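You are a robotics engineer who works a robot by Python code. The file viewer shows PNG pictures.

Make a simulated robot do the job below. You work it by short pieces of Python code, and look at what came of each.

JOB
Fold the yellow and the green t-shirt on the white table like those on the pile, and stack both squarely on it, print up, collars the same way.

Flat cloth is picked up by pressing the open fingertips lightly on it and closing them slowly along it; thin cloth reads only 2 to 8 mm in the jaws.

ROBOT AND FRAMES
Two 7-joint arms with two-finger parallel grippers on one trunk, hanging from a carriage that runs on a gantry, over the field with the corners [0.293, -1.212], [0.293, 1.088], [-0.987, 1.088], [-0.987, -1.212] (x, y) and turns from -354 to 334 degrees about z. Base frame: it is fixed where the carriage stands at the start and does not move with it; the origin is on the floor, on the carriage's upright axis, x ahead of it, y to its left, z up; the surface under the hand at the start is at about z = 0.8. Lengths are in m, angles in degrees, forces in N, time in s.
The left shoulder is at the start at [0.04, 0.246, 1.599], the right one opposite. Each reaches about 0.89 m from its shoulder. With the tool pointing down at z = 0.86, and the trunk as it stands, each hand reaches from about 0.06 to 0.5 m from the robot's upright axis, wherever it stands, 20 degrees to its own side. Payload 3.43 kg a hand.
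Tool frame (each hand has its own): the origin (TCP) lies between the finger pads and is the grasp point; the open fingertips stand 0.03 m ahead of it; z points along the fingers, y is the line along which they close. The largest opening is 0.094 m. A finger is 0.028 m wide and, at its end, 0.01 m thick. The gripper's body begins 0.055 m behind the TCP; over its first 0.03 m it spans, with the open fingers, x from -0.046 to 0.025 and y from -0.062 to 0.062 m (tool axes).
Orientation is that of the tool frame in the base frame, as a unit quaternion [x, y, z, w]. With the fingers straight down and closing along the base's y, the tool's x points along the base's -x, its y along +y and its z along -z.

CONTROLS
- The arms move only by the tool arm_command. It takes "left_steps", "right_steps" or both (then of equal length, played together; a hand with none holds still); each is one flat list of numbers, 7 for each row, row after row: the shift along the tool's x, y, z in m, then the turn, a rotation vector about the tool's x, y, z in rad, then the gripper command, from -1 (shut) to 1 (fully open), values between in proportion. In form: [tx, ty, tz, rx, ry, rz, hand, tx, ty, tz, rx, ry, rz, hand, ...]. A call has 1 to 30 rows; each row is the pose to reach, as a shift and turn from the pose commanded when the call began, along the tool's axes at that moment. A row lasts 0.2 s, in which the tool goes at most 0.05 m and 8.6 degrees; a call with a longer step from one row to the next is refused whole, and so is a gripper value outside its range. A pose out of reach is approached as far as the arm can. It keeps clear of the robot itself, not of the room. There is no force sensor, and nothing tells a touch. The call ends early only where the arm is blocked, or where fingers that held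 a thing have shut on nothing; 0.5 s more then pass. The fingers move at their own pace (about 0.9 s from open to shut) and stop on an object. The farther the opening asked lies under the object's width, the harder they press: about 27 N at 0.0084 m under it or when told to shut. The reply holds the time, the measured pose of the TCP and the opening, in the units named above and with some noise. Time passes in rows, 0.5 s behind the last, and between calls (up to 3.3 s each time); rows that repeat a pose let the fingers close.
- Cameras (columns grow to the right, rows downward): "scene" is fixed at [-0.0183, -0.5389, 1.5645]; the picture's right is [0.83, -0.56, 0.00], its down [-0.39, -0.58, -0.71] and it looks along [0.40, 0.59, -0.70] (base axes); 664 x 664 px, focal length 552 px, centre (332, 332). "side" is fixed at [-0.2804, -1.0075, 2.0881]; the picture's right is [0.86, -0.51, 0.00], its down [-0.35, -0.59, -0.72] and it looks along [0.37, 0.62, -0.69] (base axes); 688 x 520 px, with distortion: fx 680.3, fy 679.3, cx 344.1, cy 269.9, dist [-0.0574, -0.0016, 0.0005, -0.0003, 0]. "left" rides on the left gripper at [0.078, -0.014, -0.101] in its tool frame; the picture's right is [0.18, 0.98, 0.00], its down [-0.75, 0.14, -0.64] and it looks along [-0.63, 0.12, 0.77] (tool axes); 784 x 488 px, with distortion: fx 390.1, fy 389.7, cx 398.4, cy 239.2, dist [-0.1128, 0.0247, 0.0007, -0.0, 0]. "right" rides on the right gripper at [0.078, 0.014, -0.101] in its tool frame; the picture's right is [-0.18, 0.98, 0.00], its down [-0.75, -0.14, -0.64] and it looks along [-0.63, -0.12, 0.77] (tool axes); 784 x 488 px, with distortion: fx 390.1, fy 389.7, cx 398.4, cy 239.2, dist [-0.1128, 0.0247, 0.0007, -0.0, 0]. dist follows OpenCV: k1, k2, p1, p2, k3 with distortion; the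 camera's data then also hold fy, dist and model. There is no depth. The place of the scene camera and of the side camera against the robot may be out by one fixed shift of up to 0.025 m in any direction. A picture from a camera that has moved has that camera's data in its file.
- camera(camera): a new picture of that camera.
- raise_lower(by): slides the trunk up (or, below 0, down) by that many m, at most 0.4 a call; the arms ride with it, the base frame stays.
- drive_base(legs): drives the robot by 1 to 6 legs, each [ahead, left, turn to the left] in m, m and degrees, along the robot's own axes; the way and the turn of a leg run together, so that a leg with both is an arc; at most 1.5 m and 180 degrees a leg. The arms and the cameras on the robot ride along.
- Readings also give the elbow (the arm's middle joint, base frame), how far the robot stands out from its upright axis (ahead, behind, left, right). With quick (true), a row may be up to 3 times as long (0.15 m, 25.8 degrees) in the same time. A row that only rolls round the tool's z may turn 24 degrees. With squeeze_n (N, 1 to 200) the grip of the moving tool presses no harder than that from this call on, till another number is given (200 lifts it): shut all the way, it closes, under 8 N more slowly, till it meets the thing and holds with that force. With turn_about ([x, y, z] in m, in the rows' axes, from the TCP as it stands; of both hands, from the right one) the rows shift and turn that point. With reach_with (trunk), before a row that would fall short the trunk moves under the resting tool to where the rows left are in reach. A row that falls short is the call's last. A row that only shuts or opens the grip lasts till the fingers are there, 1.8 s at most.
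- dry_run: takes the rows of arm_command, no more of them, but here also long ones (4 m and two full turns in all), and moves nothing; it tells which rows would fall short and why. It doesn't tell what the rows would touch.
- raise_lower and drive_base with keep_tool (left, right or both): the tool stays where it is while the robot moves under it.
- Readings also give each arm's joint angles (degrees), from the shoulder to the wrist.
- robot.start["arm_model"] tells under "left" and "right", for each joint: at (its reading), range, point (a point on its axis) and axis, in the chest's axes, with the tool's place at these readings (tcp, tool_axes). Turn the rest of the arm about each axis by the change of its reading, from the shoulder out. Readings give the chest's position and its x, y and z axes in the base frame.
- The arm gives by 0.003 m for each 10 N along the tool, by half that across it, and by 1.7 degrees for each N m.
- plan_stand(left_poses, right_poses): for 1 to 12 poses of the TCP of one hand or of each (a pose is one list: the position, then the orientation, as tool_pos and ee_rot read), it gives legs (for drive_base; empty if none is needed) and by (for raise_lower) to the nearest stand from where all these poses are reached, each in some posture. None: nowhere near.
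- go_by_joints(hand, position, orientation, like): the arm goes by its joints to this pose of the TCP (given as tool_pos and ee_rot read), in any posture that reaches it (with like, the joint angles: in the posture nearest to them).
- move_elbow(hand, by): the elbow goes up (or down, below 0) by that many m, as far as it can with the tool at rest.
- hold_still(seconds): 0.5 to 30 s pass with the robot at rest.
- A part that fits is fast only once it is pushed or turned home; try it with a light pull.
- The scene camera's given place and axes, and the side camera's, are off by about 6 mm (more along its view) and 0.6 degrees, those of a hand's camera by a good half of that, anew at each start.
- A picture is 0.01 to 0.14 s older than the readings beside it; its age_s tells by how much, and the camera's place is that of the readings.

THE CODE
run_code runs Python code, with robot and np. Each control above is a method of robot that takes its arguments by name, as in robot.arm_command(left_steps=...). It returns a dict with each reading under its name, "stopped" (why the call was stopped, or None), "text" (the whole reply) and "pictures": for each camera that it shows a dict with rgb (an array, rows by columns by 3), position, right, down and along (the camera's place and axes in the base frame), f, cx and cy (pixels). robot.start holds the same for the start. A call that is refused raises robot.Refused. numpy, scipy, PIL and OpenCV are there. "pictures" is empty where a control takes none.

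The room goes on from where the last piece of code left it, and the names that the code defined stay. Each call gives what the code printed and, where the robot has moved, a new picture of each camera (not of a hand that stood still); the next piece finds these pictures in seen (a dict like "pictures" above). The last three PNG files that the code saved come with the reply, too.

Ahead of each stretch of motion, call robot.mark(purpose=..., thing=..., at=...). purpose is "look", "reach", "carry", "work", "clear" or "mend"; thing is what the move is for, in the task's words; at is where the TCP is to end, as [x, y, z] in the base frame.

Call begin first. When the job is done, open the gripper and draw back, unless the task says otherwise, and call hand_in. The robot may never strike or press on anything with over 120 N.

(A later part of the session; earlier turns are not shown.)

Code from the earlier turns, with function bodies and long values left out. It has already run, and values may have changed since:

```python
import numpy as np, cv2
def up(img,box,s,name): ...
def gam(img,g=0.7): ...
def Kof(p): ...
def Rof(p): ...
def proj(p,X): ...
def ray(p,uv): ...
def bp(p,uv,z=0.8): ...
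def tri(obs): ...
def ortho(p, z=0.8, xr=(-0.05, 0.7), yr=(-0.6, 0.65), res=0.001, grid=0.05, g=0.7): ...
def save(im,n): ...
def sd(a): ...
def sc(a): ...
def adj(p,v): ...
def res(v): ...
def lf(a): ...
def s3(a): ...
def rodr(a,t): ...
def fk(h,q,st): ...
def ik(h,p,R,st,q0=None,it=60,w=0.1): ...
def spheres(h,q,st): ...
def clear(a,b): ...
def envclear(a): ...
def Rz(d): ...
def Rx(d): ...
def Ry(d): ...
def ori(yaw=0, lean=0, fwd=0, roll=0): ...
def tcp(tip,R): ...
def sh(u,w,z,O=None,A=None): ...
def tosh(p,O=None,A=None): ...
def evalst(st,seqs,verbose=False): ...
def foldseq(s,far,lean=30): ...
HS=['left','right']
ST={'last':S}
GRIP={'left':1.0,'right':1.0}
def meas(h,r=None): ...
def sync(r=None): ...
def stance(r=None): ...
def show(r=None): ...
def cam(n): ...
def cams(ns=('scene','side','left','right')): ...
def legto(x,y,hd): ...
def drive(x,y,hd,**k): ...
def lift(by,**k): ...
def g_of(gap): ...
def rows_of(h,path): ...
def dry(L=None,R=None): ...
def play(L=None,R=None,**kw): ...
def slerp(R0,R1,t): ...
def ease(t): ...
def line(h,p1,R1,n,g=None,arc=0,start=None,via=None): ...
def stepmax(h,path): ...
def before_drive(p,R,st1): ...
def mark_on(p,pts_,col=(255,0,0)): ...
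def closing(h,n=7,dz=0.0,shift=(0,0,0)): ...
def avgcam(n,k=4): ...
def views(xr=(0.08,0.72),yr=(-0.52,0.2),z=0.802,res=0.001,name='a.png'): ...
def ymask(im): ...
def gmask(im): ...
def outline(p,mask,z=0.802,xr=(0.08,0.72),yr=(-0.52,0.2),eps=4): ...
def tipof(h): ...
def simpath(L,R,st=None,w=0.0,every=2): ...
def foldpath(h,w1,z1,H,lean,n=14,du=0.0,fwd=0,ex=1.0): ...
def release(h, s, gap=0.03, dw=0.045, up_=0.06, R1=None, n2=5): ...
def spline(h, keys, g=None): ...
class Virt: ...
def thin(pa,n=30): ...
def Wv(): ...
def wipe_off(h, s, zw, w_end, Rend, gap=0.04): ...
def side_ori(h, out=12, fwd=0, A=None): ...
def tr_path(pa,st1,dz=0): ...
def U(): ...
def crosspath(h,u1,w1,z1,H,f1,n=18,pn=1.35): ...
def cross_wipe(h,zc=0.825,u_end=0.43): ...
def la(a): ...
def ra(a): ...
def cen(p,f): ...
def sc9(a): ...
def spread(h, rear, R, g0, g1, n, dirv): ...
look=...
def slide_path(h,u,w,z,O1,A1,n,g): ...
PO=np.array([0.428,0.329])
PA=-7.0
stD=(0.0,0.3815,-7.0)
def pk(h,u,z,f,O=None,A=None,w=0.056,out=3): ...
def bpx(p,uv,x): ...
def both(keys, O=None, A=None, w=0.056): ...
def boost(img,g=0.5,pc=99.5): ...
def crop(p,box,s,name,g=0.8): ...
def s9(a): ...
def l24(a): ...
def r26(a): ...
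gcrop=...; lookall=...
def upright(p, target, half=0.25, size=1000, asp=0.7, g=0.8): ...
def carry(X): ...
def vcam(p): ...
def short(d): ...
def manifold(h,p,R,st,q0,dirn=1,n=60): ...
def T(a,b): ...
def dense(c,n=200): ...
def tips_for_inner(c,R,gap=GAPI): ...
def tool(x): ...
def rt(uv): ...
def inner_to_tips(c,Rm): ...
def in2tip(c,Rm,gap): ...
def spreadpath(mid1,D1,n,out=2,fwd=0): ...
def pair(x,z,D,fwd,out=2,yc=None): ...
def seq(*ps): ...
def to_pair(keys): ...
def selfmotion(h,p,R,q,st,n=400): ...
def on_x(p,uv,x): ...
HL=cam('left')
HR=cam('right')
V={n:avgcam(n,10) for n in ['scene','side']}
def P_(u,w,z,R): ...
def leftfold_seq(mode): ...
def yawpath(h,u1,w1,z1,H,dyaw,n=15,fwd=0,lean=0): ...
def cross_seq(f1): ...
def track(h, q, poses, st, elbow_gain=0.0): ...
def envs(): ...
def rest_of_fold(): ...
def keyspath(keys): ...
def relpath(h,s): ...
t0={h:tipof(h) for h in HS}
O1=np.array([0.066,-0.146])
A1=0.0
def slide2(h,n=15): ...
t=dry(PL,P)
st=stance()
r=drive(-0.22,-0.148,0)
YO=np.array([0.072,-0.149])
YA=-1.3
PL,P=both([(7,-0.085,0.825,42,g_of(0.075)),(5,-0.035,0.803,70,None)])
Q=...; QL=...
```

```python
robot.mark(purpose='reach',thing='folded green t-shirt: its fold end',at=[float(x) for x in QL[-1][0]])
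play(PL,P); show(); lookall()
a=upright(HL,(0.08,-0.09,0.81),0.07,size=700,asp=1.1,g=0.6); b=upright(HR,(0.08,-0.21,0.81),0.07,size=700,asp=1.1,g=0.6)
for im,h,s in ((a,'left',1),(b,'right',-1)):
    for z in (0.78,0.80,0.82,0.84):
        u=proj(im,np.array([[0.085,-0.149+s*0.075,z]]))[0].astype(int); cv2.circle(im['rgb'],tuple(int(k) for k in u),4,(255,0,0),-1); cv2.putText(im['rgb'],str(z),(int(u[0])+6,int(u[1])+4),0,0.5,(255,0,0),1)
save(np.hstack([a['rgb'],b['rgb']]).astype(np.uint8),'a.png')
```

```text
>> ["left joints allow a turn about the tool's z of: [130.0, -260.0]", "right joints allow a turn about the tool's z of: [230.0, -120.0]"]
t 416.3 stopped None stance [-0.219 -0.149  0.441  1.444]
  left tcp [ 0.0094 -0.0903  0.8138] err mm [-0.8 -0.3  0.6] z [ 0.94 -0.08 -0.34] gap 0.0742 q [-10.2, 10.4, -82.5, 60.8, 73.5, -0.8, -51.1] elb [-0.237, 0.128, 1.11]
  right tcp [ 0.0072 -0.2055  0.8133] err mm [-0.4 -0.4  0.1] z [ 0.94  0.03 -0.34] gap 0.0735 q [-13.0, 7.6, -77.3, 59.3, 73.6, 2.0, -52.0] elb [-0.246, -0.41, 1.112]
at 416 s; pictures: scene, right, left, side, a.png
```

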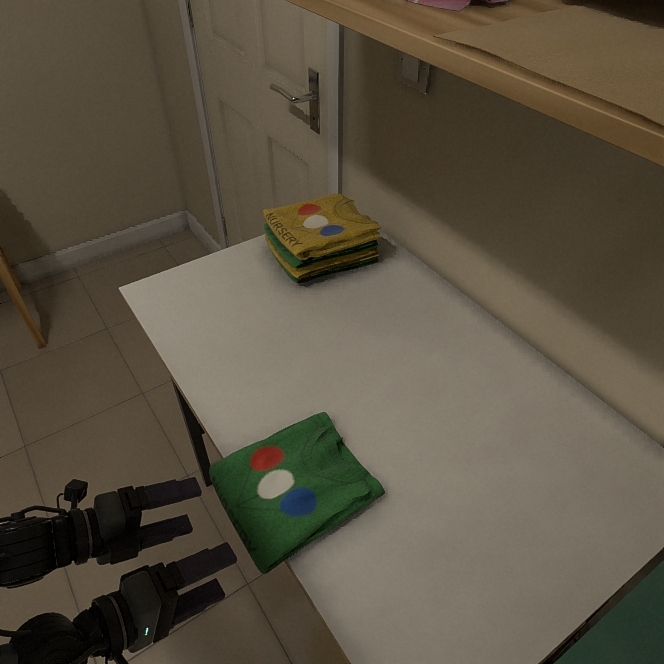

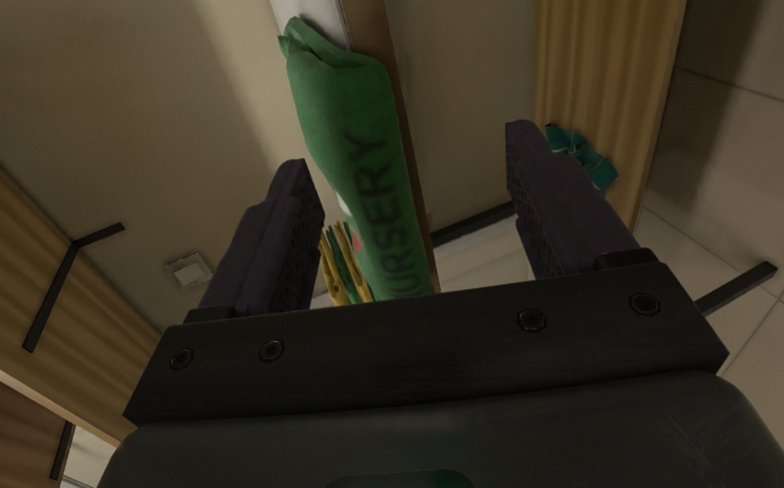

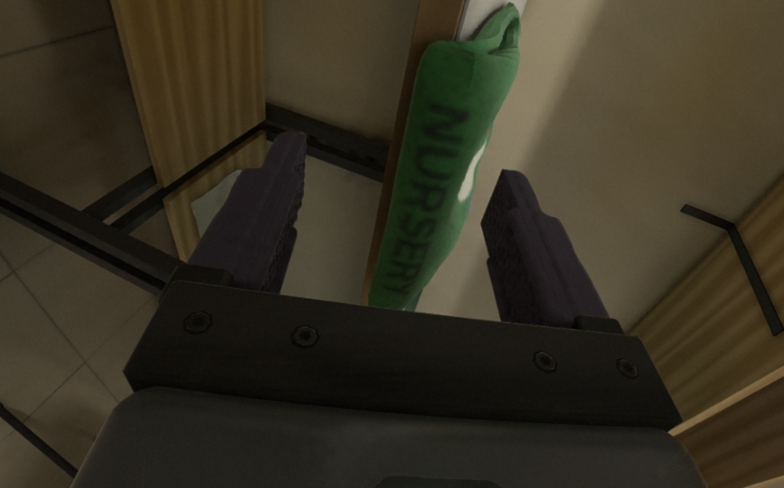

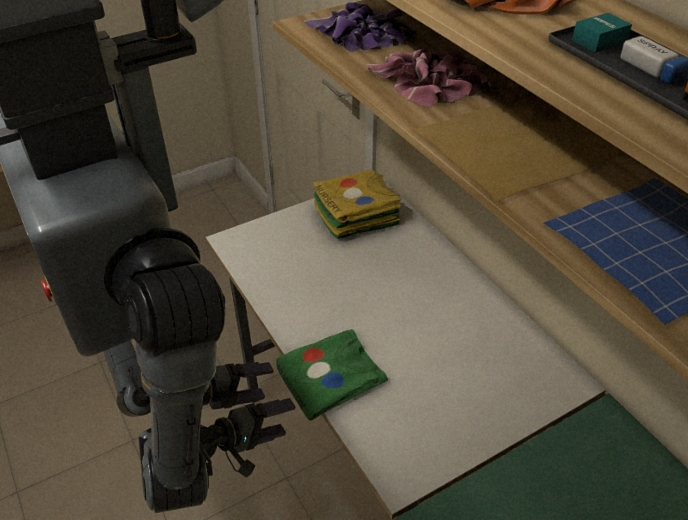

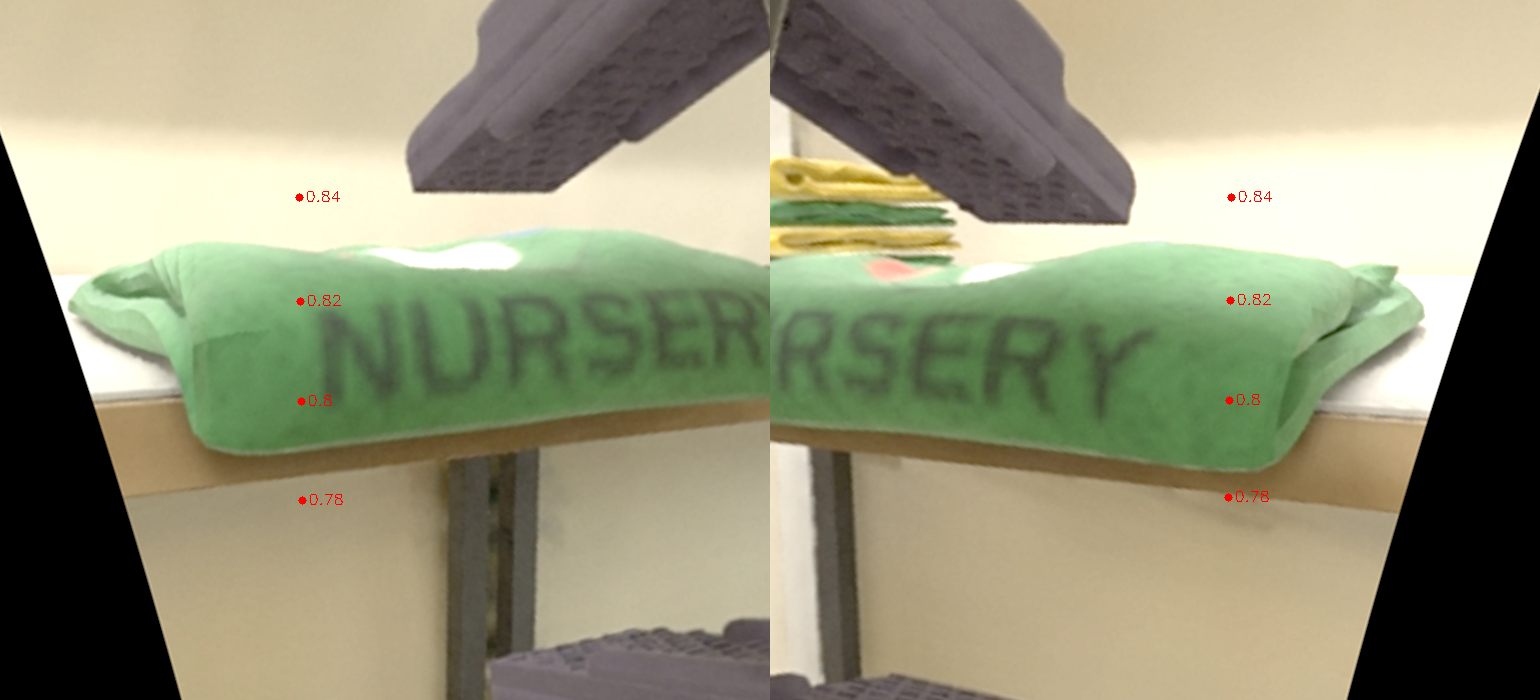

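```python
show()
print(PO,PA,stD,YO,YA)
```

```text
t 416.3 stopped None stance [-0.219 -0.149  0.441  1.444]
  left tcp [ 0.0094 -0.0903  0.8138] err mm [-0.8 -0.3  0.6] z [ 0.94 -0.08 -0.34] gap 0.0742 q [-10.2, 10.4, -82.5, 60.8, 73.5, -0.8, -51.1] elb [-0.237, 0.128, 1.11]
  right tcp [ 0.0072 -0.2055  0.8133] err mm [-0.4 -0.4  0.1] z [ 0.94  0.03 -0.34] gap 0.0735 q [-13.0, 7.6, -77.3, 59.3, 73.6, 2.0, -52.0] elb [-0.246, -0.41, 1.112]
[0.428 0.329] -7.0 (0.0, 0.3815, -7.0) [ 0.072 -0.149] -1.3
at 416 s; pictures: none, as the robot has not moved
```

```python
lookall()
from PIL import Image
Image.fromarray(cam('scene')['rgb']).save('s.png')
Image.fromarray(cam('side')['rgb']).save('d.png')
Image.fromarray(np.vstack([cam('left')['rgb'],cam('right')['rgb']])).save('h.png')
```

```text
at 416 s; pictures: s.png, d.png, h.png
```

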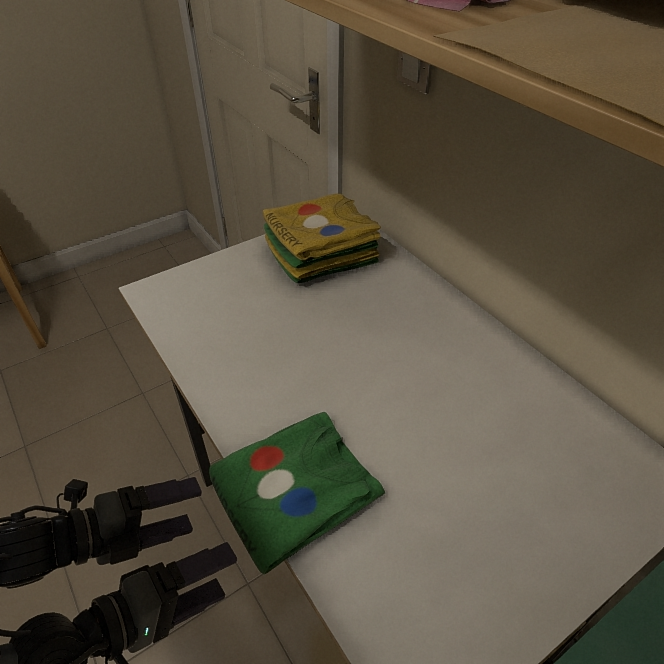

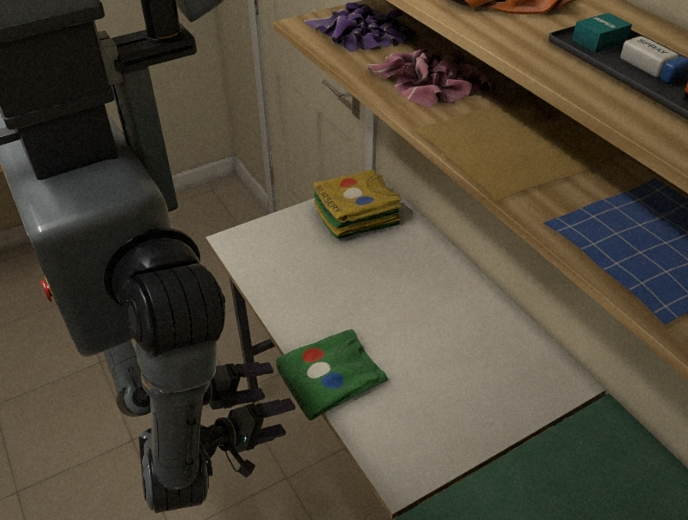

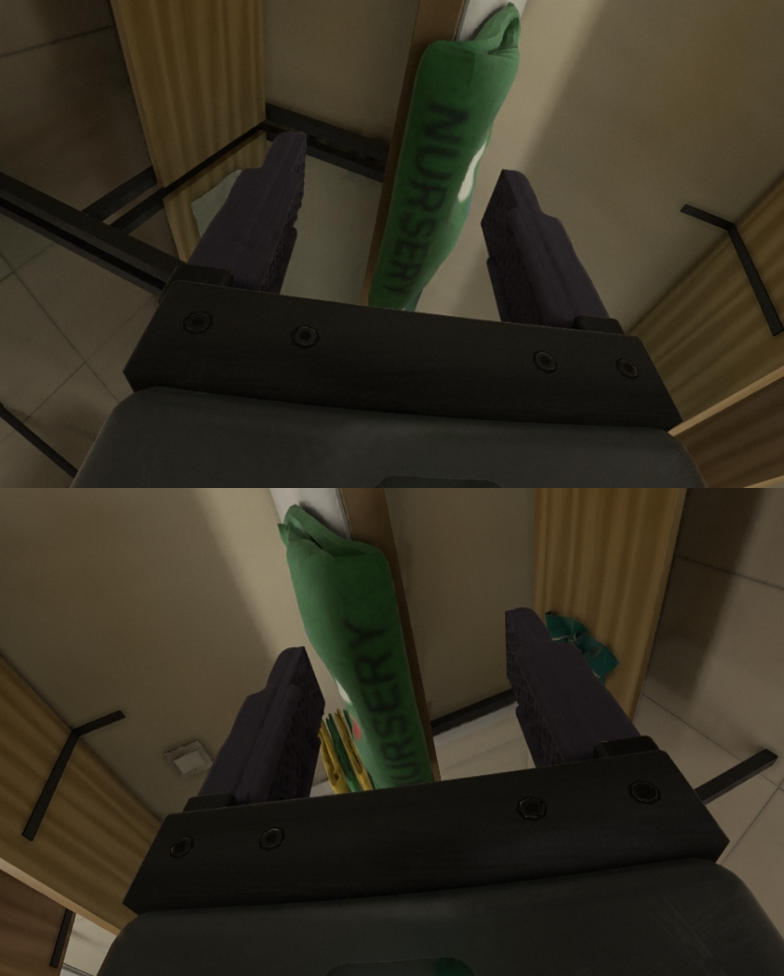

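```python
robot.mark(purpose='reach',thing='green t-shirt',at=[0.076,-0.093,0.815])
L,R=both([(5,0.032,0.804,70,None)])
print(dry(L,R)[:300])
ok=play(L,R); show()
```

```text
every row is in reach
  >> ["left joints allow a turn about the tool's z of: [140.0, -240.0]", "right joints allow a turn about the tool's z of: [190.0, -130.0]"]
t 418.3 stopped None stance [-0.218 -0.149  0.441  1.444]
  left tcp [ 0.0768 -0.0928  0.8141] err mm [-0.4 -1.3 -0.1] z [ 0.94 -0.08 -0.34] gap 0.0742 q [-4.7, 10.3, -79.6, 61.3, 67.4, -4.0, -51.5] elb [-0.2031, 0.128, 1.106]
  right tcp [ 0.0743 -0.2068  0.8146] err mm [-0.2 -0.2  0.4] z [ 0.94  0.03 -0.34] gap 0.0735 q [-9.8, 7.7, -69.8, 62.0, 65.1, 1.7, -55.7] elb [-0.224, -0.411, 1.108]
at 418 s; pictures: scene, right, left, side
```

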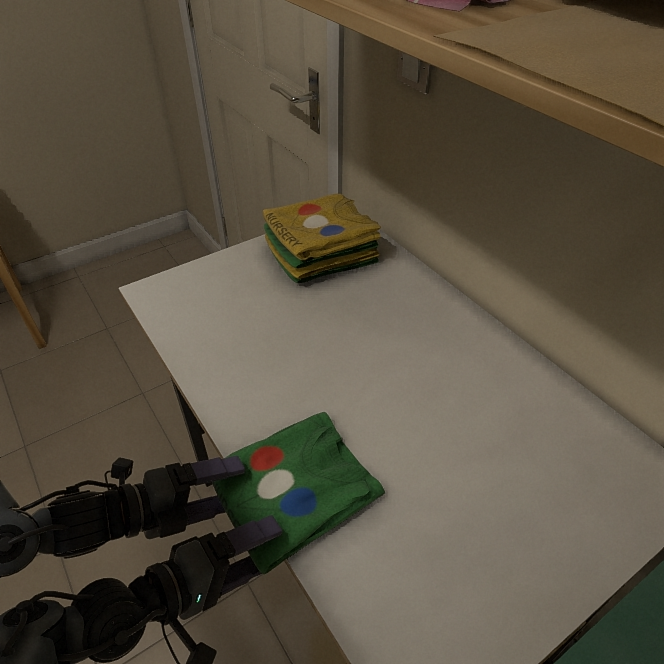

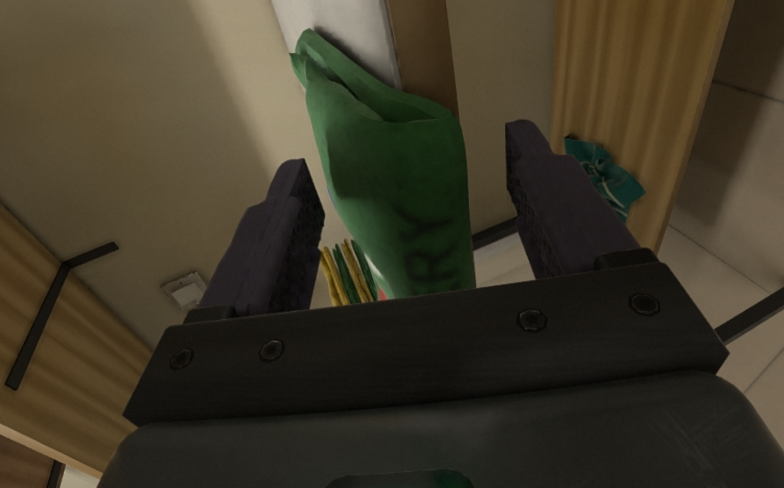

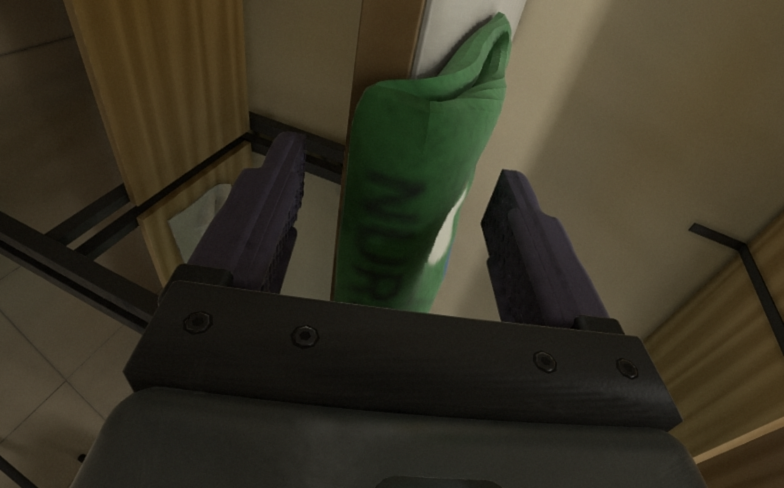

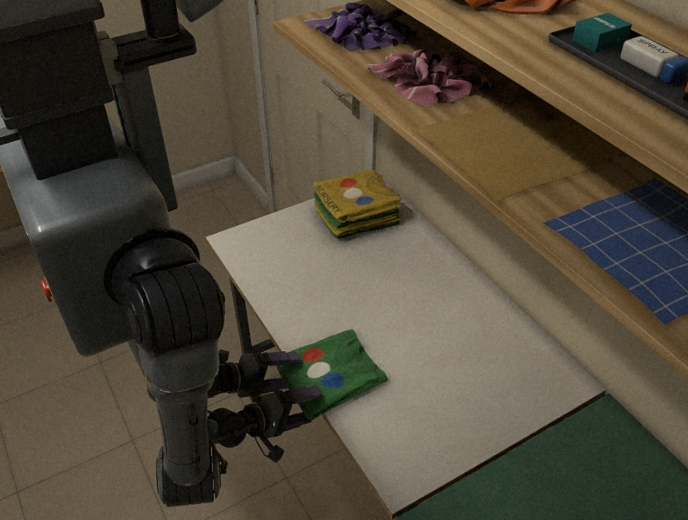

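```python
ok=play(closing('left',shift=(0,0,0.004)),closing('right',shift=(0,0,0.004))); show()
```

```text
>> ["left joints allow a turn about the tool's z of: [130.0, -250.0]", "right joints allow a turn about the tool's z of: [200.0, -130.0]"]
t 431.6 stopped None stance [-0.218 -0.149  0.441  1.444]
  left tcp [ 0.0766 -0.0927  0.8184] err mm [-0.6 -1.2  0.2] z [ 0.94 -0.08 -0.34] gap 0.0098 q [-4.7, 10.9, -79.7, 62.8, 67.6, -4.3, -52.2] elb [-0.203, 0.131, 1.107]
  right tcp [ 0.0742 -0.2065  0.8192] err mm [-0.3  0.1  1. ] z [ 0.94  0.03 -0.34] gap 0.0088 q [-10.0, 8.3, -70.0, 63.4, 65.3, 1.3, -56.5] elb [-0.225, -0.415, 1.108]
at 432 s; pictures: scene, right, left, side
```

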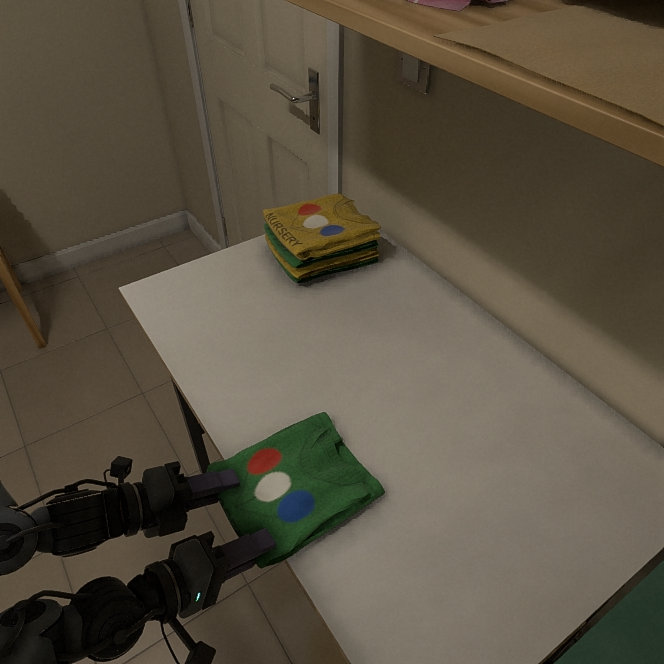

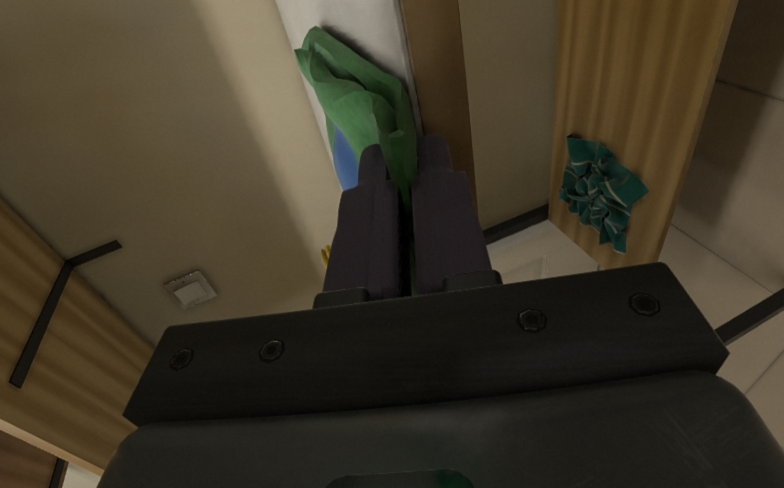

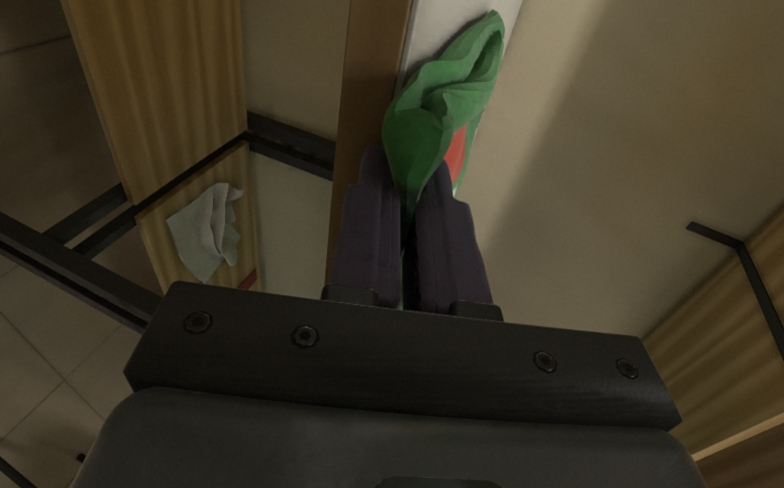

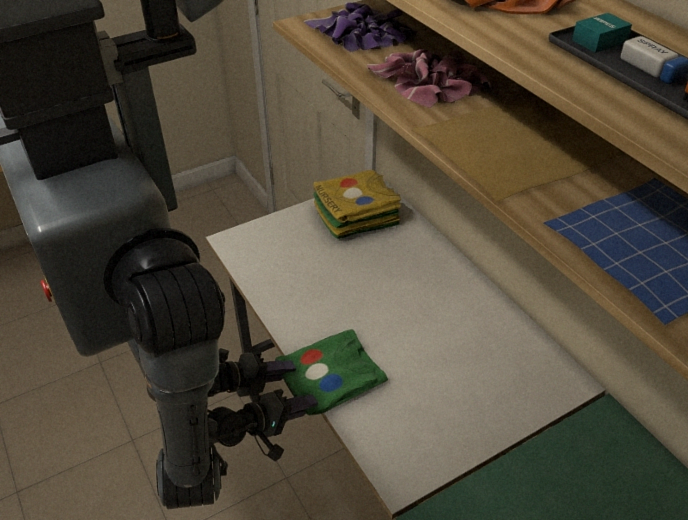

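```python
L,R=both([(3,0.037,0.845,70,None),(3,0.075,0.93,68,None),(3,0.15,1.01,66,None),(6,0.29,1.095,64,None)])
print(stepmax('left',L),stepmax('right',R))
print(dry(L,R)[:300])
st=stance()
qq={}
for h,pa in (('left',L),('right',R)):
    q=np.radians(ST['last'][h+'_joint angles'])
    for i,(p,Rm,g) in enumerate(pa):
        q=track(h,q,[(p,Rm)],st)
        if i%3==2: 
            sp=spheres(h,q,st); print(h,i,np.degrees(q).round(),sp[5,:3].round(3),round(envclear(sp),3))
    qq[h]=q
stD4=np.array([stD[0],stD[1],stD[2],st[3]])
for h in HS:
    sp=spheres(h,qq[h],stD4); print(h,'at stD',round(envclear(sp),3),fk(h,qq[h],stD4)[0].round(3))
```

```text
(np.float64(0.039), np.float64(0.7)) (np.float64(0.039), np.float64(0.7))
every row is in reach
left 2 [ -4.  15. -81.  75.  69.  -9. -59.] [-0.201  0.158  1.11 ] 0.45
left 5 [ -1.  22. -80.  97.  70. -20. -73.] [-0.181  0.196  1.119] 0.421
left 8 [  7.  23. -74. 109.  67. -35. -82.] [-0.135  0.201  1.123] 0.307
left 11 [ 15.  21. -68. 109.  60. -46. -82.] [-0.087  0.192  1.131] 0.22
left 14 [ 21.  19. -60. 105.  46. -53. -75.] [-0.047  0.181  1.143] 0.155
right 2 [-10.  13. -71.  75.  66.  -3. -63.] [-0.227 -0.441  1.111] 0.447
right 5 [ -8.  19. -71.  97.  67. -16. -76.] [-0.213 -0.478  1.116] 0.422
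right 8 [ -1.  19. -66. 109.  65. -31. -87.] [-0.169 -0.48   1.115] 0.309
right 11 [  7.  17. -59. 111.  60. -42. -89.] [-0.119 -0.468  1.117] 0.221
right 14 [ 15.  15. -53. 106.  50. -50. -85.] [-0.072 -0.455  1.126] 0.156
left at stD 0.116 [0.557 0.361 1.108]
right at stD 0.116 [0.539 0.247 1.108]
at 432 s; pictures: scene, side
```

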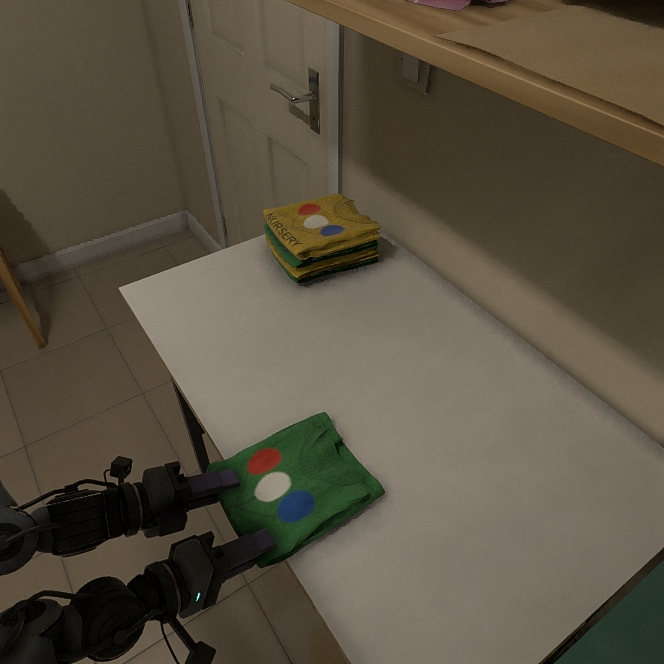

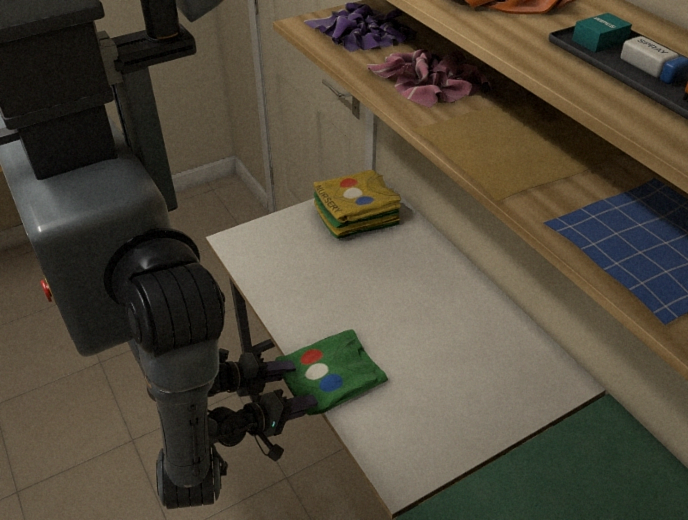

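```python
robot.mark(purpose='carry',thing='green t-shirt',at=list(map(float,L[-1][0].round(3))))
ok=play(L,R); show(); print(envs())
```

```text
>> ["left joints allow a turn about the tool's z of: [280.0, -110.0]", "right joints allow a turn about the tool's z of: [100.0, -290.0]"]
t 435.2 stopped None stance [-0.219 -0.149  0.441  1.444]
  left tcp [ 0.3356 -0.0979  1.1074] err mm [-0.7 -0.5 -0.7] z [ 0.9  -0.07 -0.44] gap 0.0095 q [20.9, 18.3, -59.9, 104.7, 46.2, -52.9, -75.1] elb [-0.049, 0.179, 1.141]
  right tcp [ 0.333  -0.2132  1.109 ] err mm [-0.7 -0.7  0.9] z [ 0.9   0.03 -0.44] gap 0.0088 q [14.5, 14.4, -52.4, 106.2, 49.8, -50.1, -85.2] elb [-0.074, -0.454, 1.125]
[0.156, 0.155]
at 435 s; pictures: scene, right, left, side
```

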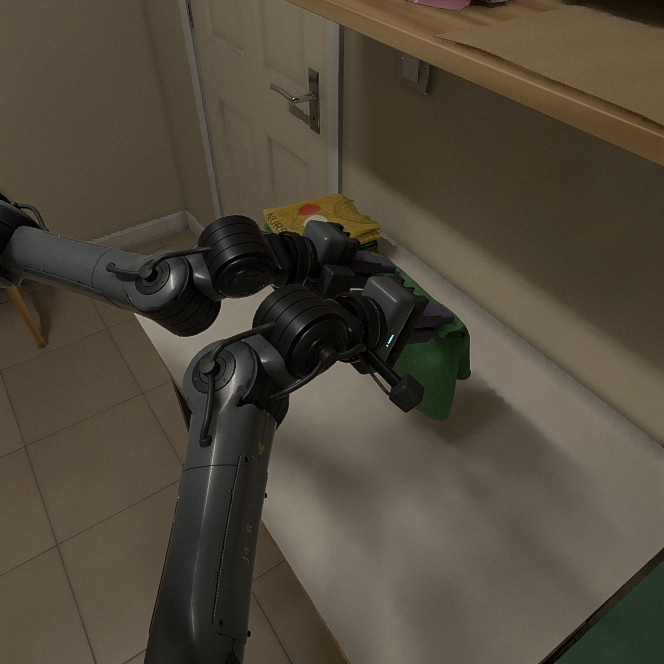

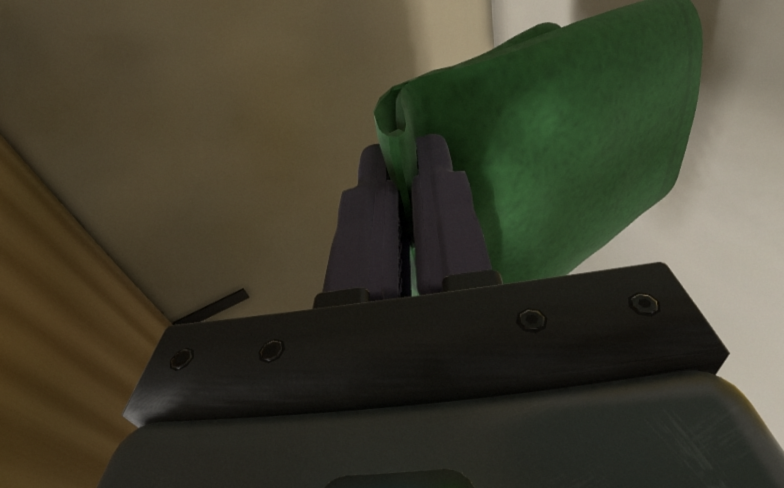

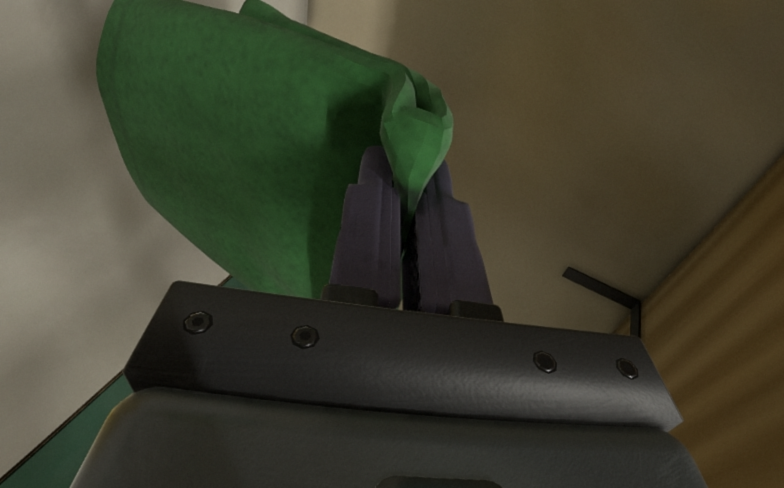

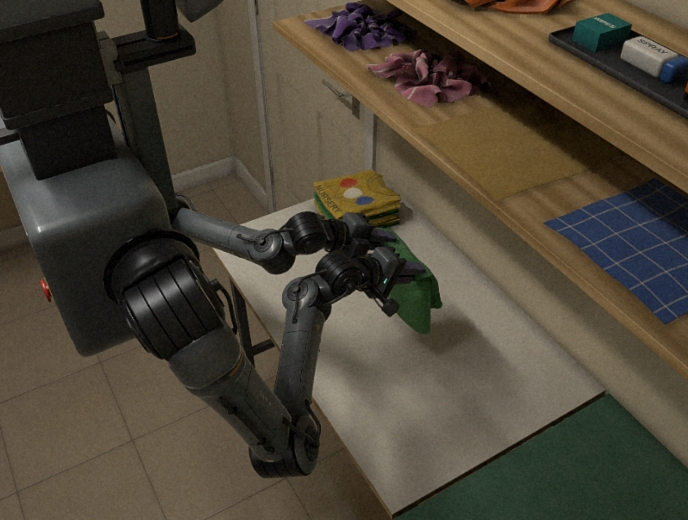

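```python
sc=cam('scene'); sd=cam('side'); hl=cam('left'); hr=cam('right')
gcrop(sc,'a.png',(370,250,500,440),900,1.6)
gcrop(sd,'b.png',(360,220,470,350),900,1.6)
show()
```

```text
a.png box [370, 250, 500, 440] scale 4.737
b.png box [360, 220, 470, 350] scale 6.923
t 435.2 stopped None stance [-0.219 -0.149  0.441  1.444]
  left tcp [ 0.3356 -0.0979  1.1074] err mm [-0.7 -0.5 -0.7] z [ 0.9  -0.07 -0.44] gap 0.0095 q [20.9, 18.3, -59.9, 104.7, 46.2, -52.9, -75.1] elb [-0.049, 0.179, 1.141]
  right tcp [ 0.333  -0.2132  1.109 ] err mm [-0.7 -0.7  0.9] z [ 0.9   0.03 -0.44] gap 0.0088 q [14.5, 14.4, -52.4, 106.2, 49.8, -50.1, -85.2] elb [-0.074, -0.454, 1.125]
at 439 s; pictures: a.png, b.png
```

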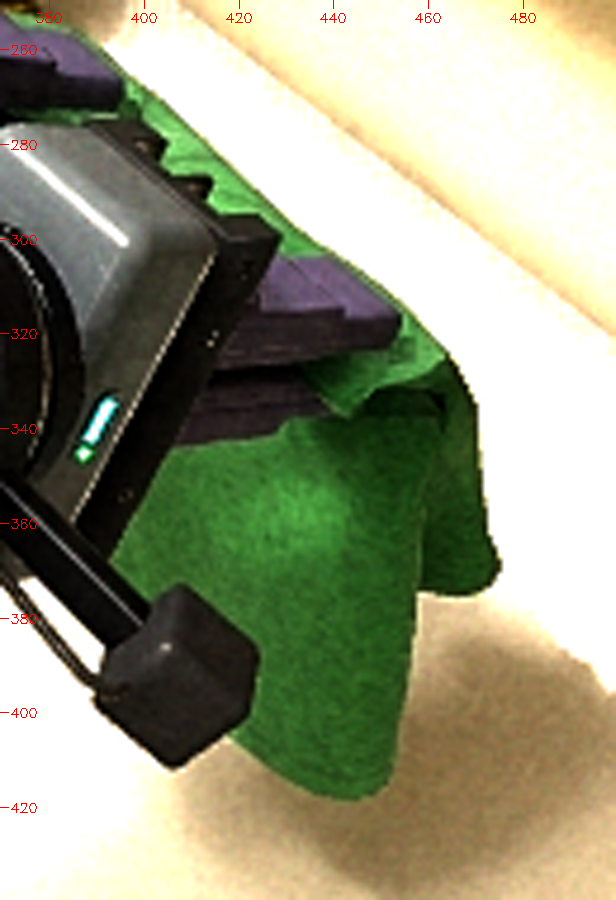

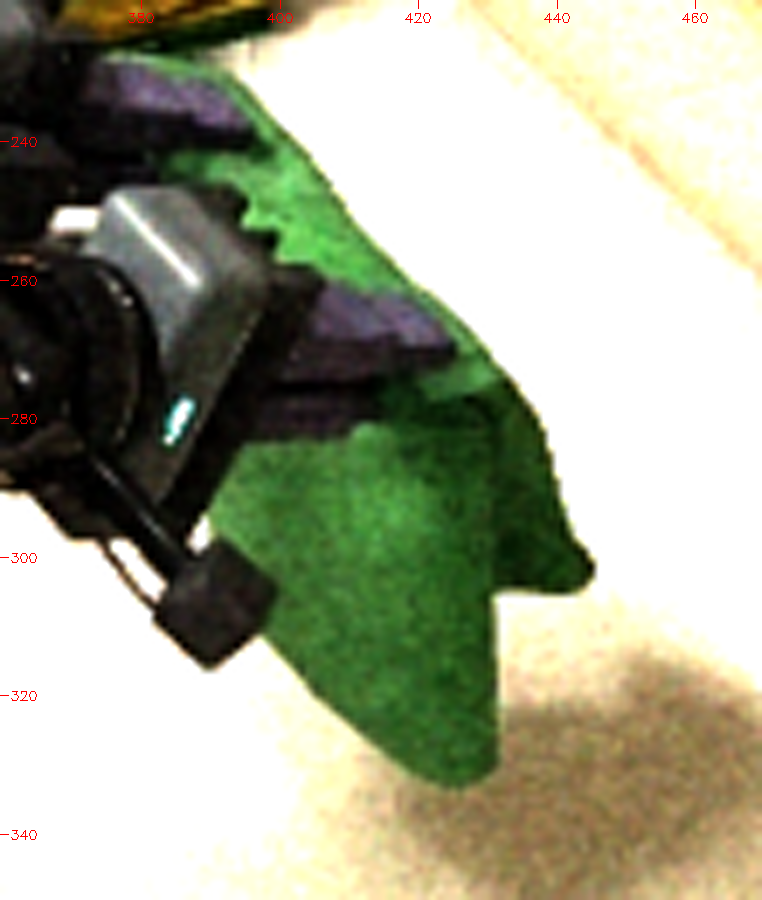

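```python
print(tri([(sc,np.array([448,416.])),(sd,np.array([428,331.])),(hr,np.array([692,2.]))]))
print(tri([(sc,np.array([474,371.])),(sd,np.array([444,303.])),(hr,np.array([552,24.]))]))
for p,uv in ((sc,(448,416)),(sd,(428,331))):
    r=ray(p,np.array(uv,float))[0]; t=(-0.245-p['position'][1])/r[1]; print((p['position']+t*r).round(3))
print(legto(*stD))
```

```text
(array([ 0.37948419, -0.23383865,  0.91379745]), [array([-2.9,  2.1]), array([-1.1,  0.9]), array([-17. ,  -1.4])])
(array([ 0.43277288, -0.22031455,  0.96126351]), [array([-2.2,  3. ]), array([0.6, 2. ]), array([-13.1,   8.4])])
[ 0.37  -0.245  0.938]
[ 0.373 -0.245  0.932]
[0.18833787171333177, 0.542334917496658, -7.441168783422858]
at 439 s; pictures: none, as the robot has not moved
```

```python
robot.mark(purpose='carry',thing='green t-shirt',at=[0.557,0.361,1.108])
r=drive(*stD); print(r['text'][:200]); show(); print(envs())
for h in HS: print(h,tosh(tipof(h),PO,PA) if True else '')
```

```text
clock: 442.1
left_tool_pos: [0.5565, 0.3637, 1.1076]
left_ee_rot: [0.65, 0.545, 0.328, 0.416]
left_finger_gap: 0.0095
left_joint angles: [20.8, 18.3, -59.9, 104.7, 46.3, -52.9, -75.1]
left_elbow: [0.2
t 442.1 stopped None stance [ 0.     0.381 -6.586  1.444]
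  left tcp [0.5565 0.3637 1.1076] err mm [0. 0. 0.] z [ 0.88 -0.18 -0.44] gap 0.0095 q [20.8, 18.3, -59.9, 104.7, 46.3, -52.9, -75.1] elb [0.209, 0.686, 1.141]
  right tcp [0.5397 0.2501 1.1088] err mm [0. 0. 0.] z [ 0.9  -0.08 -0.44] gap 0.0088 q [14.4, 14.4, -52.5, 106.2, 49.9, -50.0, -85.2] elb [0.106, 0.061, 1.125]
[0.117, 0.115]
left [[0.15017742 0.04786128]]
right [[ 0.14745708 -0.06372616]]
at 442 s; pictures: scene, right, left, side
```

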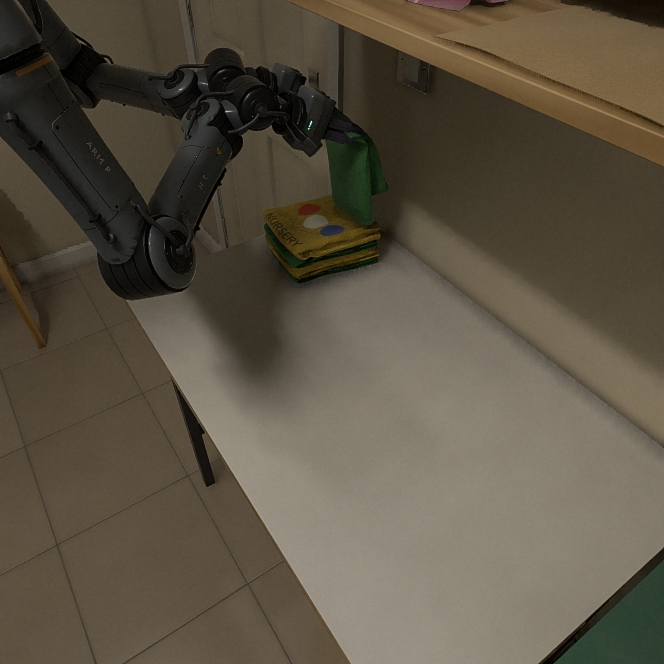

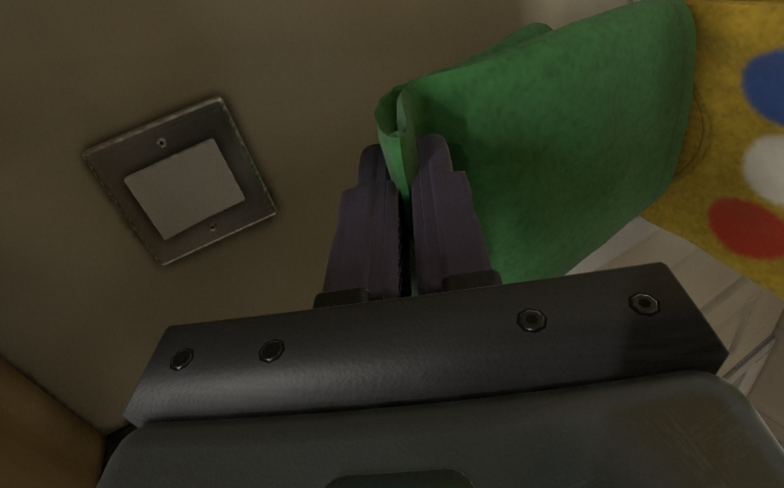

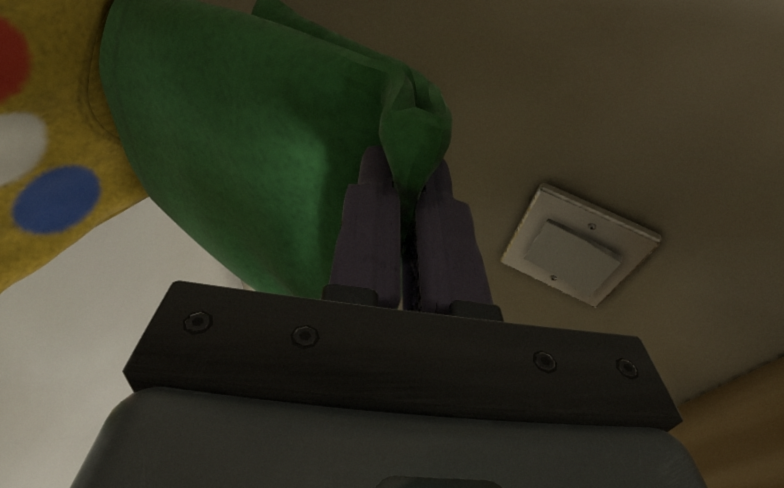

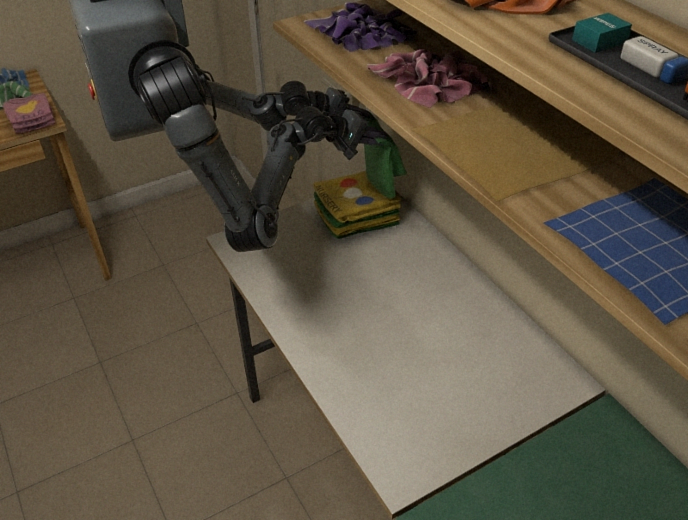

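```python
sc=avgcam('scene'); sd=avgcam('side'); hl=cam('left'); hr=cam('right')
def ov(p,box,size,name,g=1.2,extra=[]):
    s=size/max(box[2]-box[0],box[3]-box[1]); im=crop(p,box,s,None,g)
    for z,col in ((0.80,(0,0,255)),(0.885,(255,0,255))):
        pts=[sh(u,w,z,PO,PA) for u,w in ((0,0.105),(0.178,0.105),(0.178,-0.105),(0,-0.105))]
        uv=np.array([proj(p,np.array(x))[0] for x in pts]); uv=((uv-np.array(box[:2])+.5)*s).astype(np.int32)
        cv2.polylines(im,[uv.reshape(-1,1,2)],True,col,1)
    st=20
    for x in range((box[0]//st+1)*st,box[2],st): X=int((x-box[0]+.5)*s); cv2.line(im,(X,0),(X,8),(255,0,0),1); cv2.putText(im,str(x),(X-14,22),0,0.45,(255,0,0),1)
    for y in range((box[1]//st+1)*st,box[3],st): Y=int((y-box[1]+.5)*s); cv2.line(im,(0,Y),(8,Y),(255,0,0),1); cv2.putText(im,str(y),(10,Y+5),0,0.45,(255,0,0),1)
    save(im,name)
ov(sc,(245,110,405,295),1000,'a.png',0.8)
ov(sd,(300,120,420,250),1000,'b.png',0.8)
```

```text
at 443 s; pictures: a.png, b.png
```

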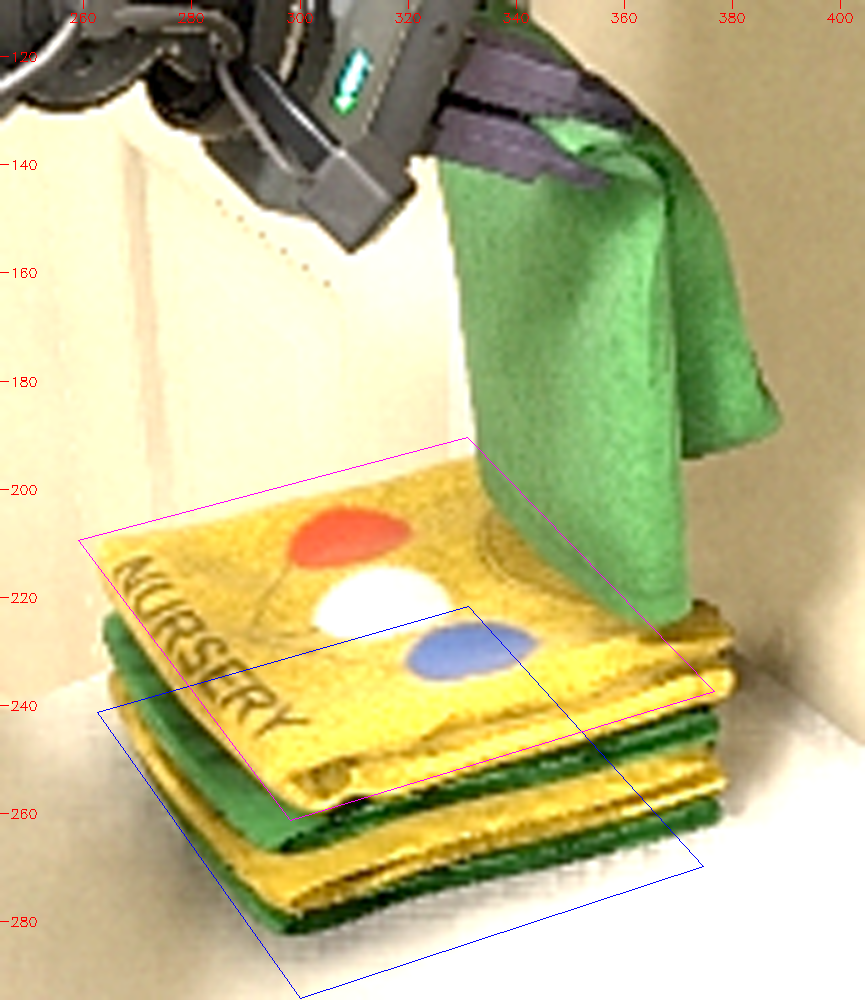

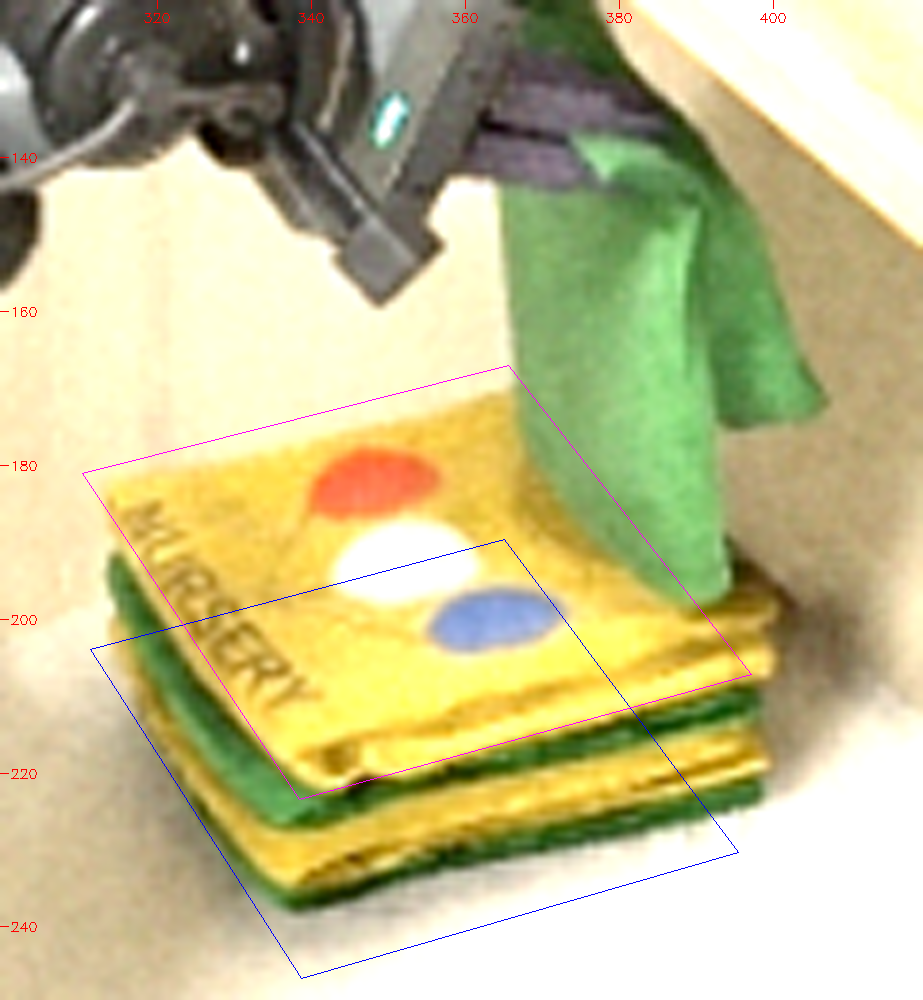

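```python
hl=avgcam('left'); hr=avgcam('right')
gcrop(hl,'a.png',(0,0,300,340),900,0.8)
gcrop(hr,'b.png',(560,0,784,340),900,0.8)
def blob(p,seed,tol=22):
    im=cv2.GaussianBlur(np.ascontiguousarray(p['rgb']).astype(np.uint8),(0,0),0.8); lab=cv2.cvtColor(im,cv2.COLOR_RGB2LAB).astype(float)
    c=lab[seed[1],seed[0]]; d=np.linalg.norm((lab-c)*[0.3,1,1],axis=2)<tol
    n,l=cv2.connectedComponents(d.astype(np.uint8)); m=l==l[seed[1],seed[0]]; ys,xs=np.nonzero(m); return np.array([xs.mean(),ys.mean()]),m.sum()
B={'red':[(sc,(309,209)),(sd,(348,182)),(hr,(745,228))],'white':[(sc,(315,221)),(sd,(352,192))],'blue':[(sc,(331,230)),(sd,(364,200)),(hl,(57,200))]}
for k,v in B.items():
    obs=[]
    for p,s in v:
        c,n=blob(p,s,16); obs.append((p,c)); print(k,c.round(1),n)
    X,res=tri(obs); print(k,X.round(4),tosh(X,PO,PA).round(4),res)
```

```text
a.png box [0, 0, 300, 340] scale 2.647
b.png box [560, 0, 784, 340] scale 2.647
red [308.6 209. ] 234
red [347.9 182.4] 137
red [746.9 227.7] 3722
red [0.5261 0.3587 0.8953] [[0.0938 0.0414]] [array([ 0.9, -0.1]), array([0.6, 0.2]), array([3.8, 5. ])]
white [319.8 224.1] 476
white [355.8 195.2] 285
white [0.5163 0.3018 0.8911] [[ 0.091  -0.0162]] [array([0.2, 0. ]), array([-0.2, -0. ])]
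blue [331.1 229.8] 178
blue [363.7 200. ] 93
blue [ 56.2 200.5] 4094
blue [0.5282 0.2761 0.8871] [[ 0.1059 -0.0403]] [array([ 0.4, -0.2]), array([ 0.3, -0.2]), array([-3.4,  0.6])]
at 443 s; pictures: a.png, b.png
```

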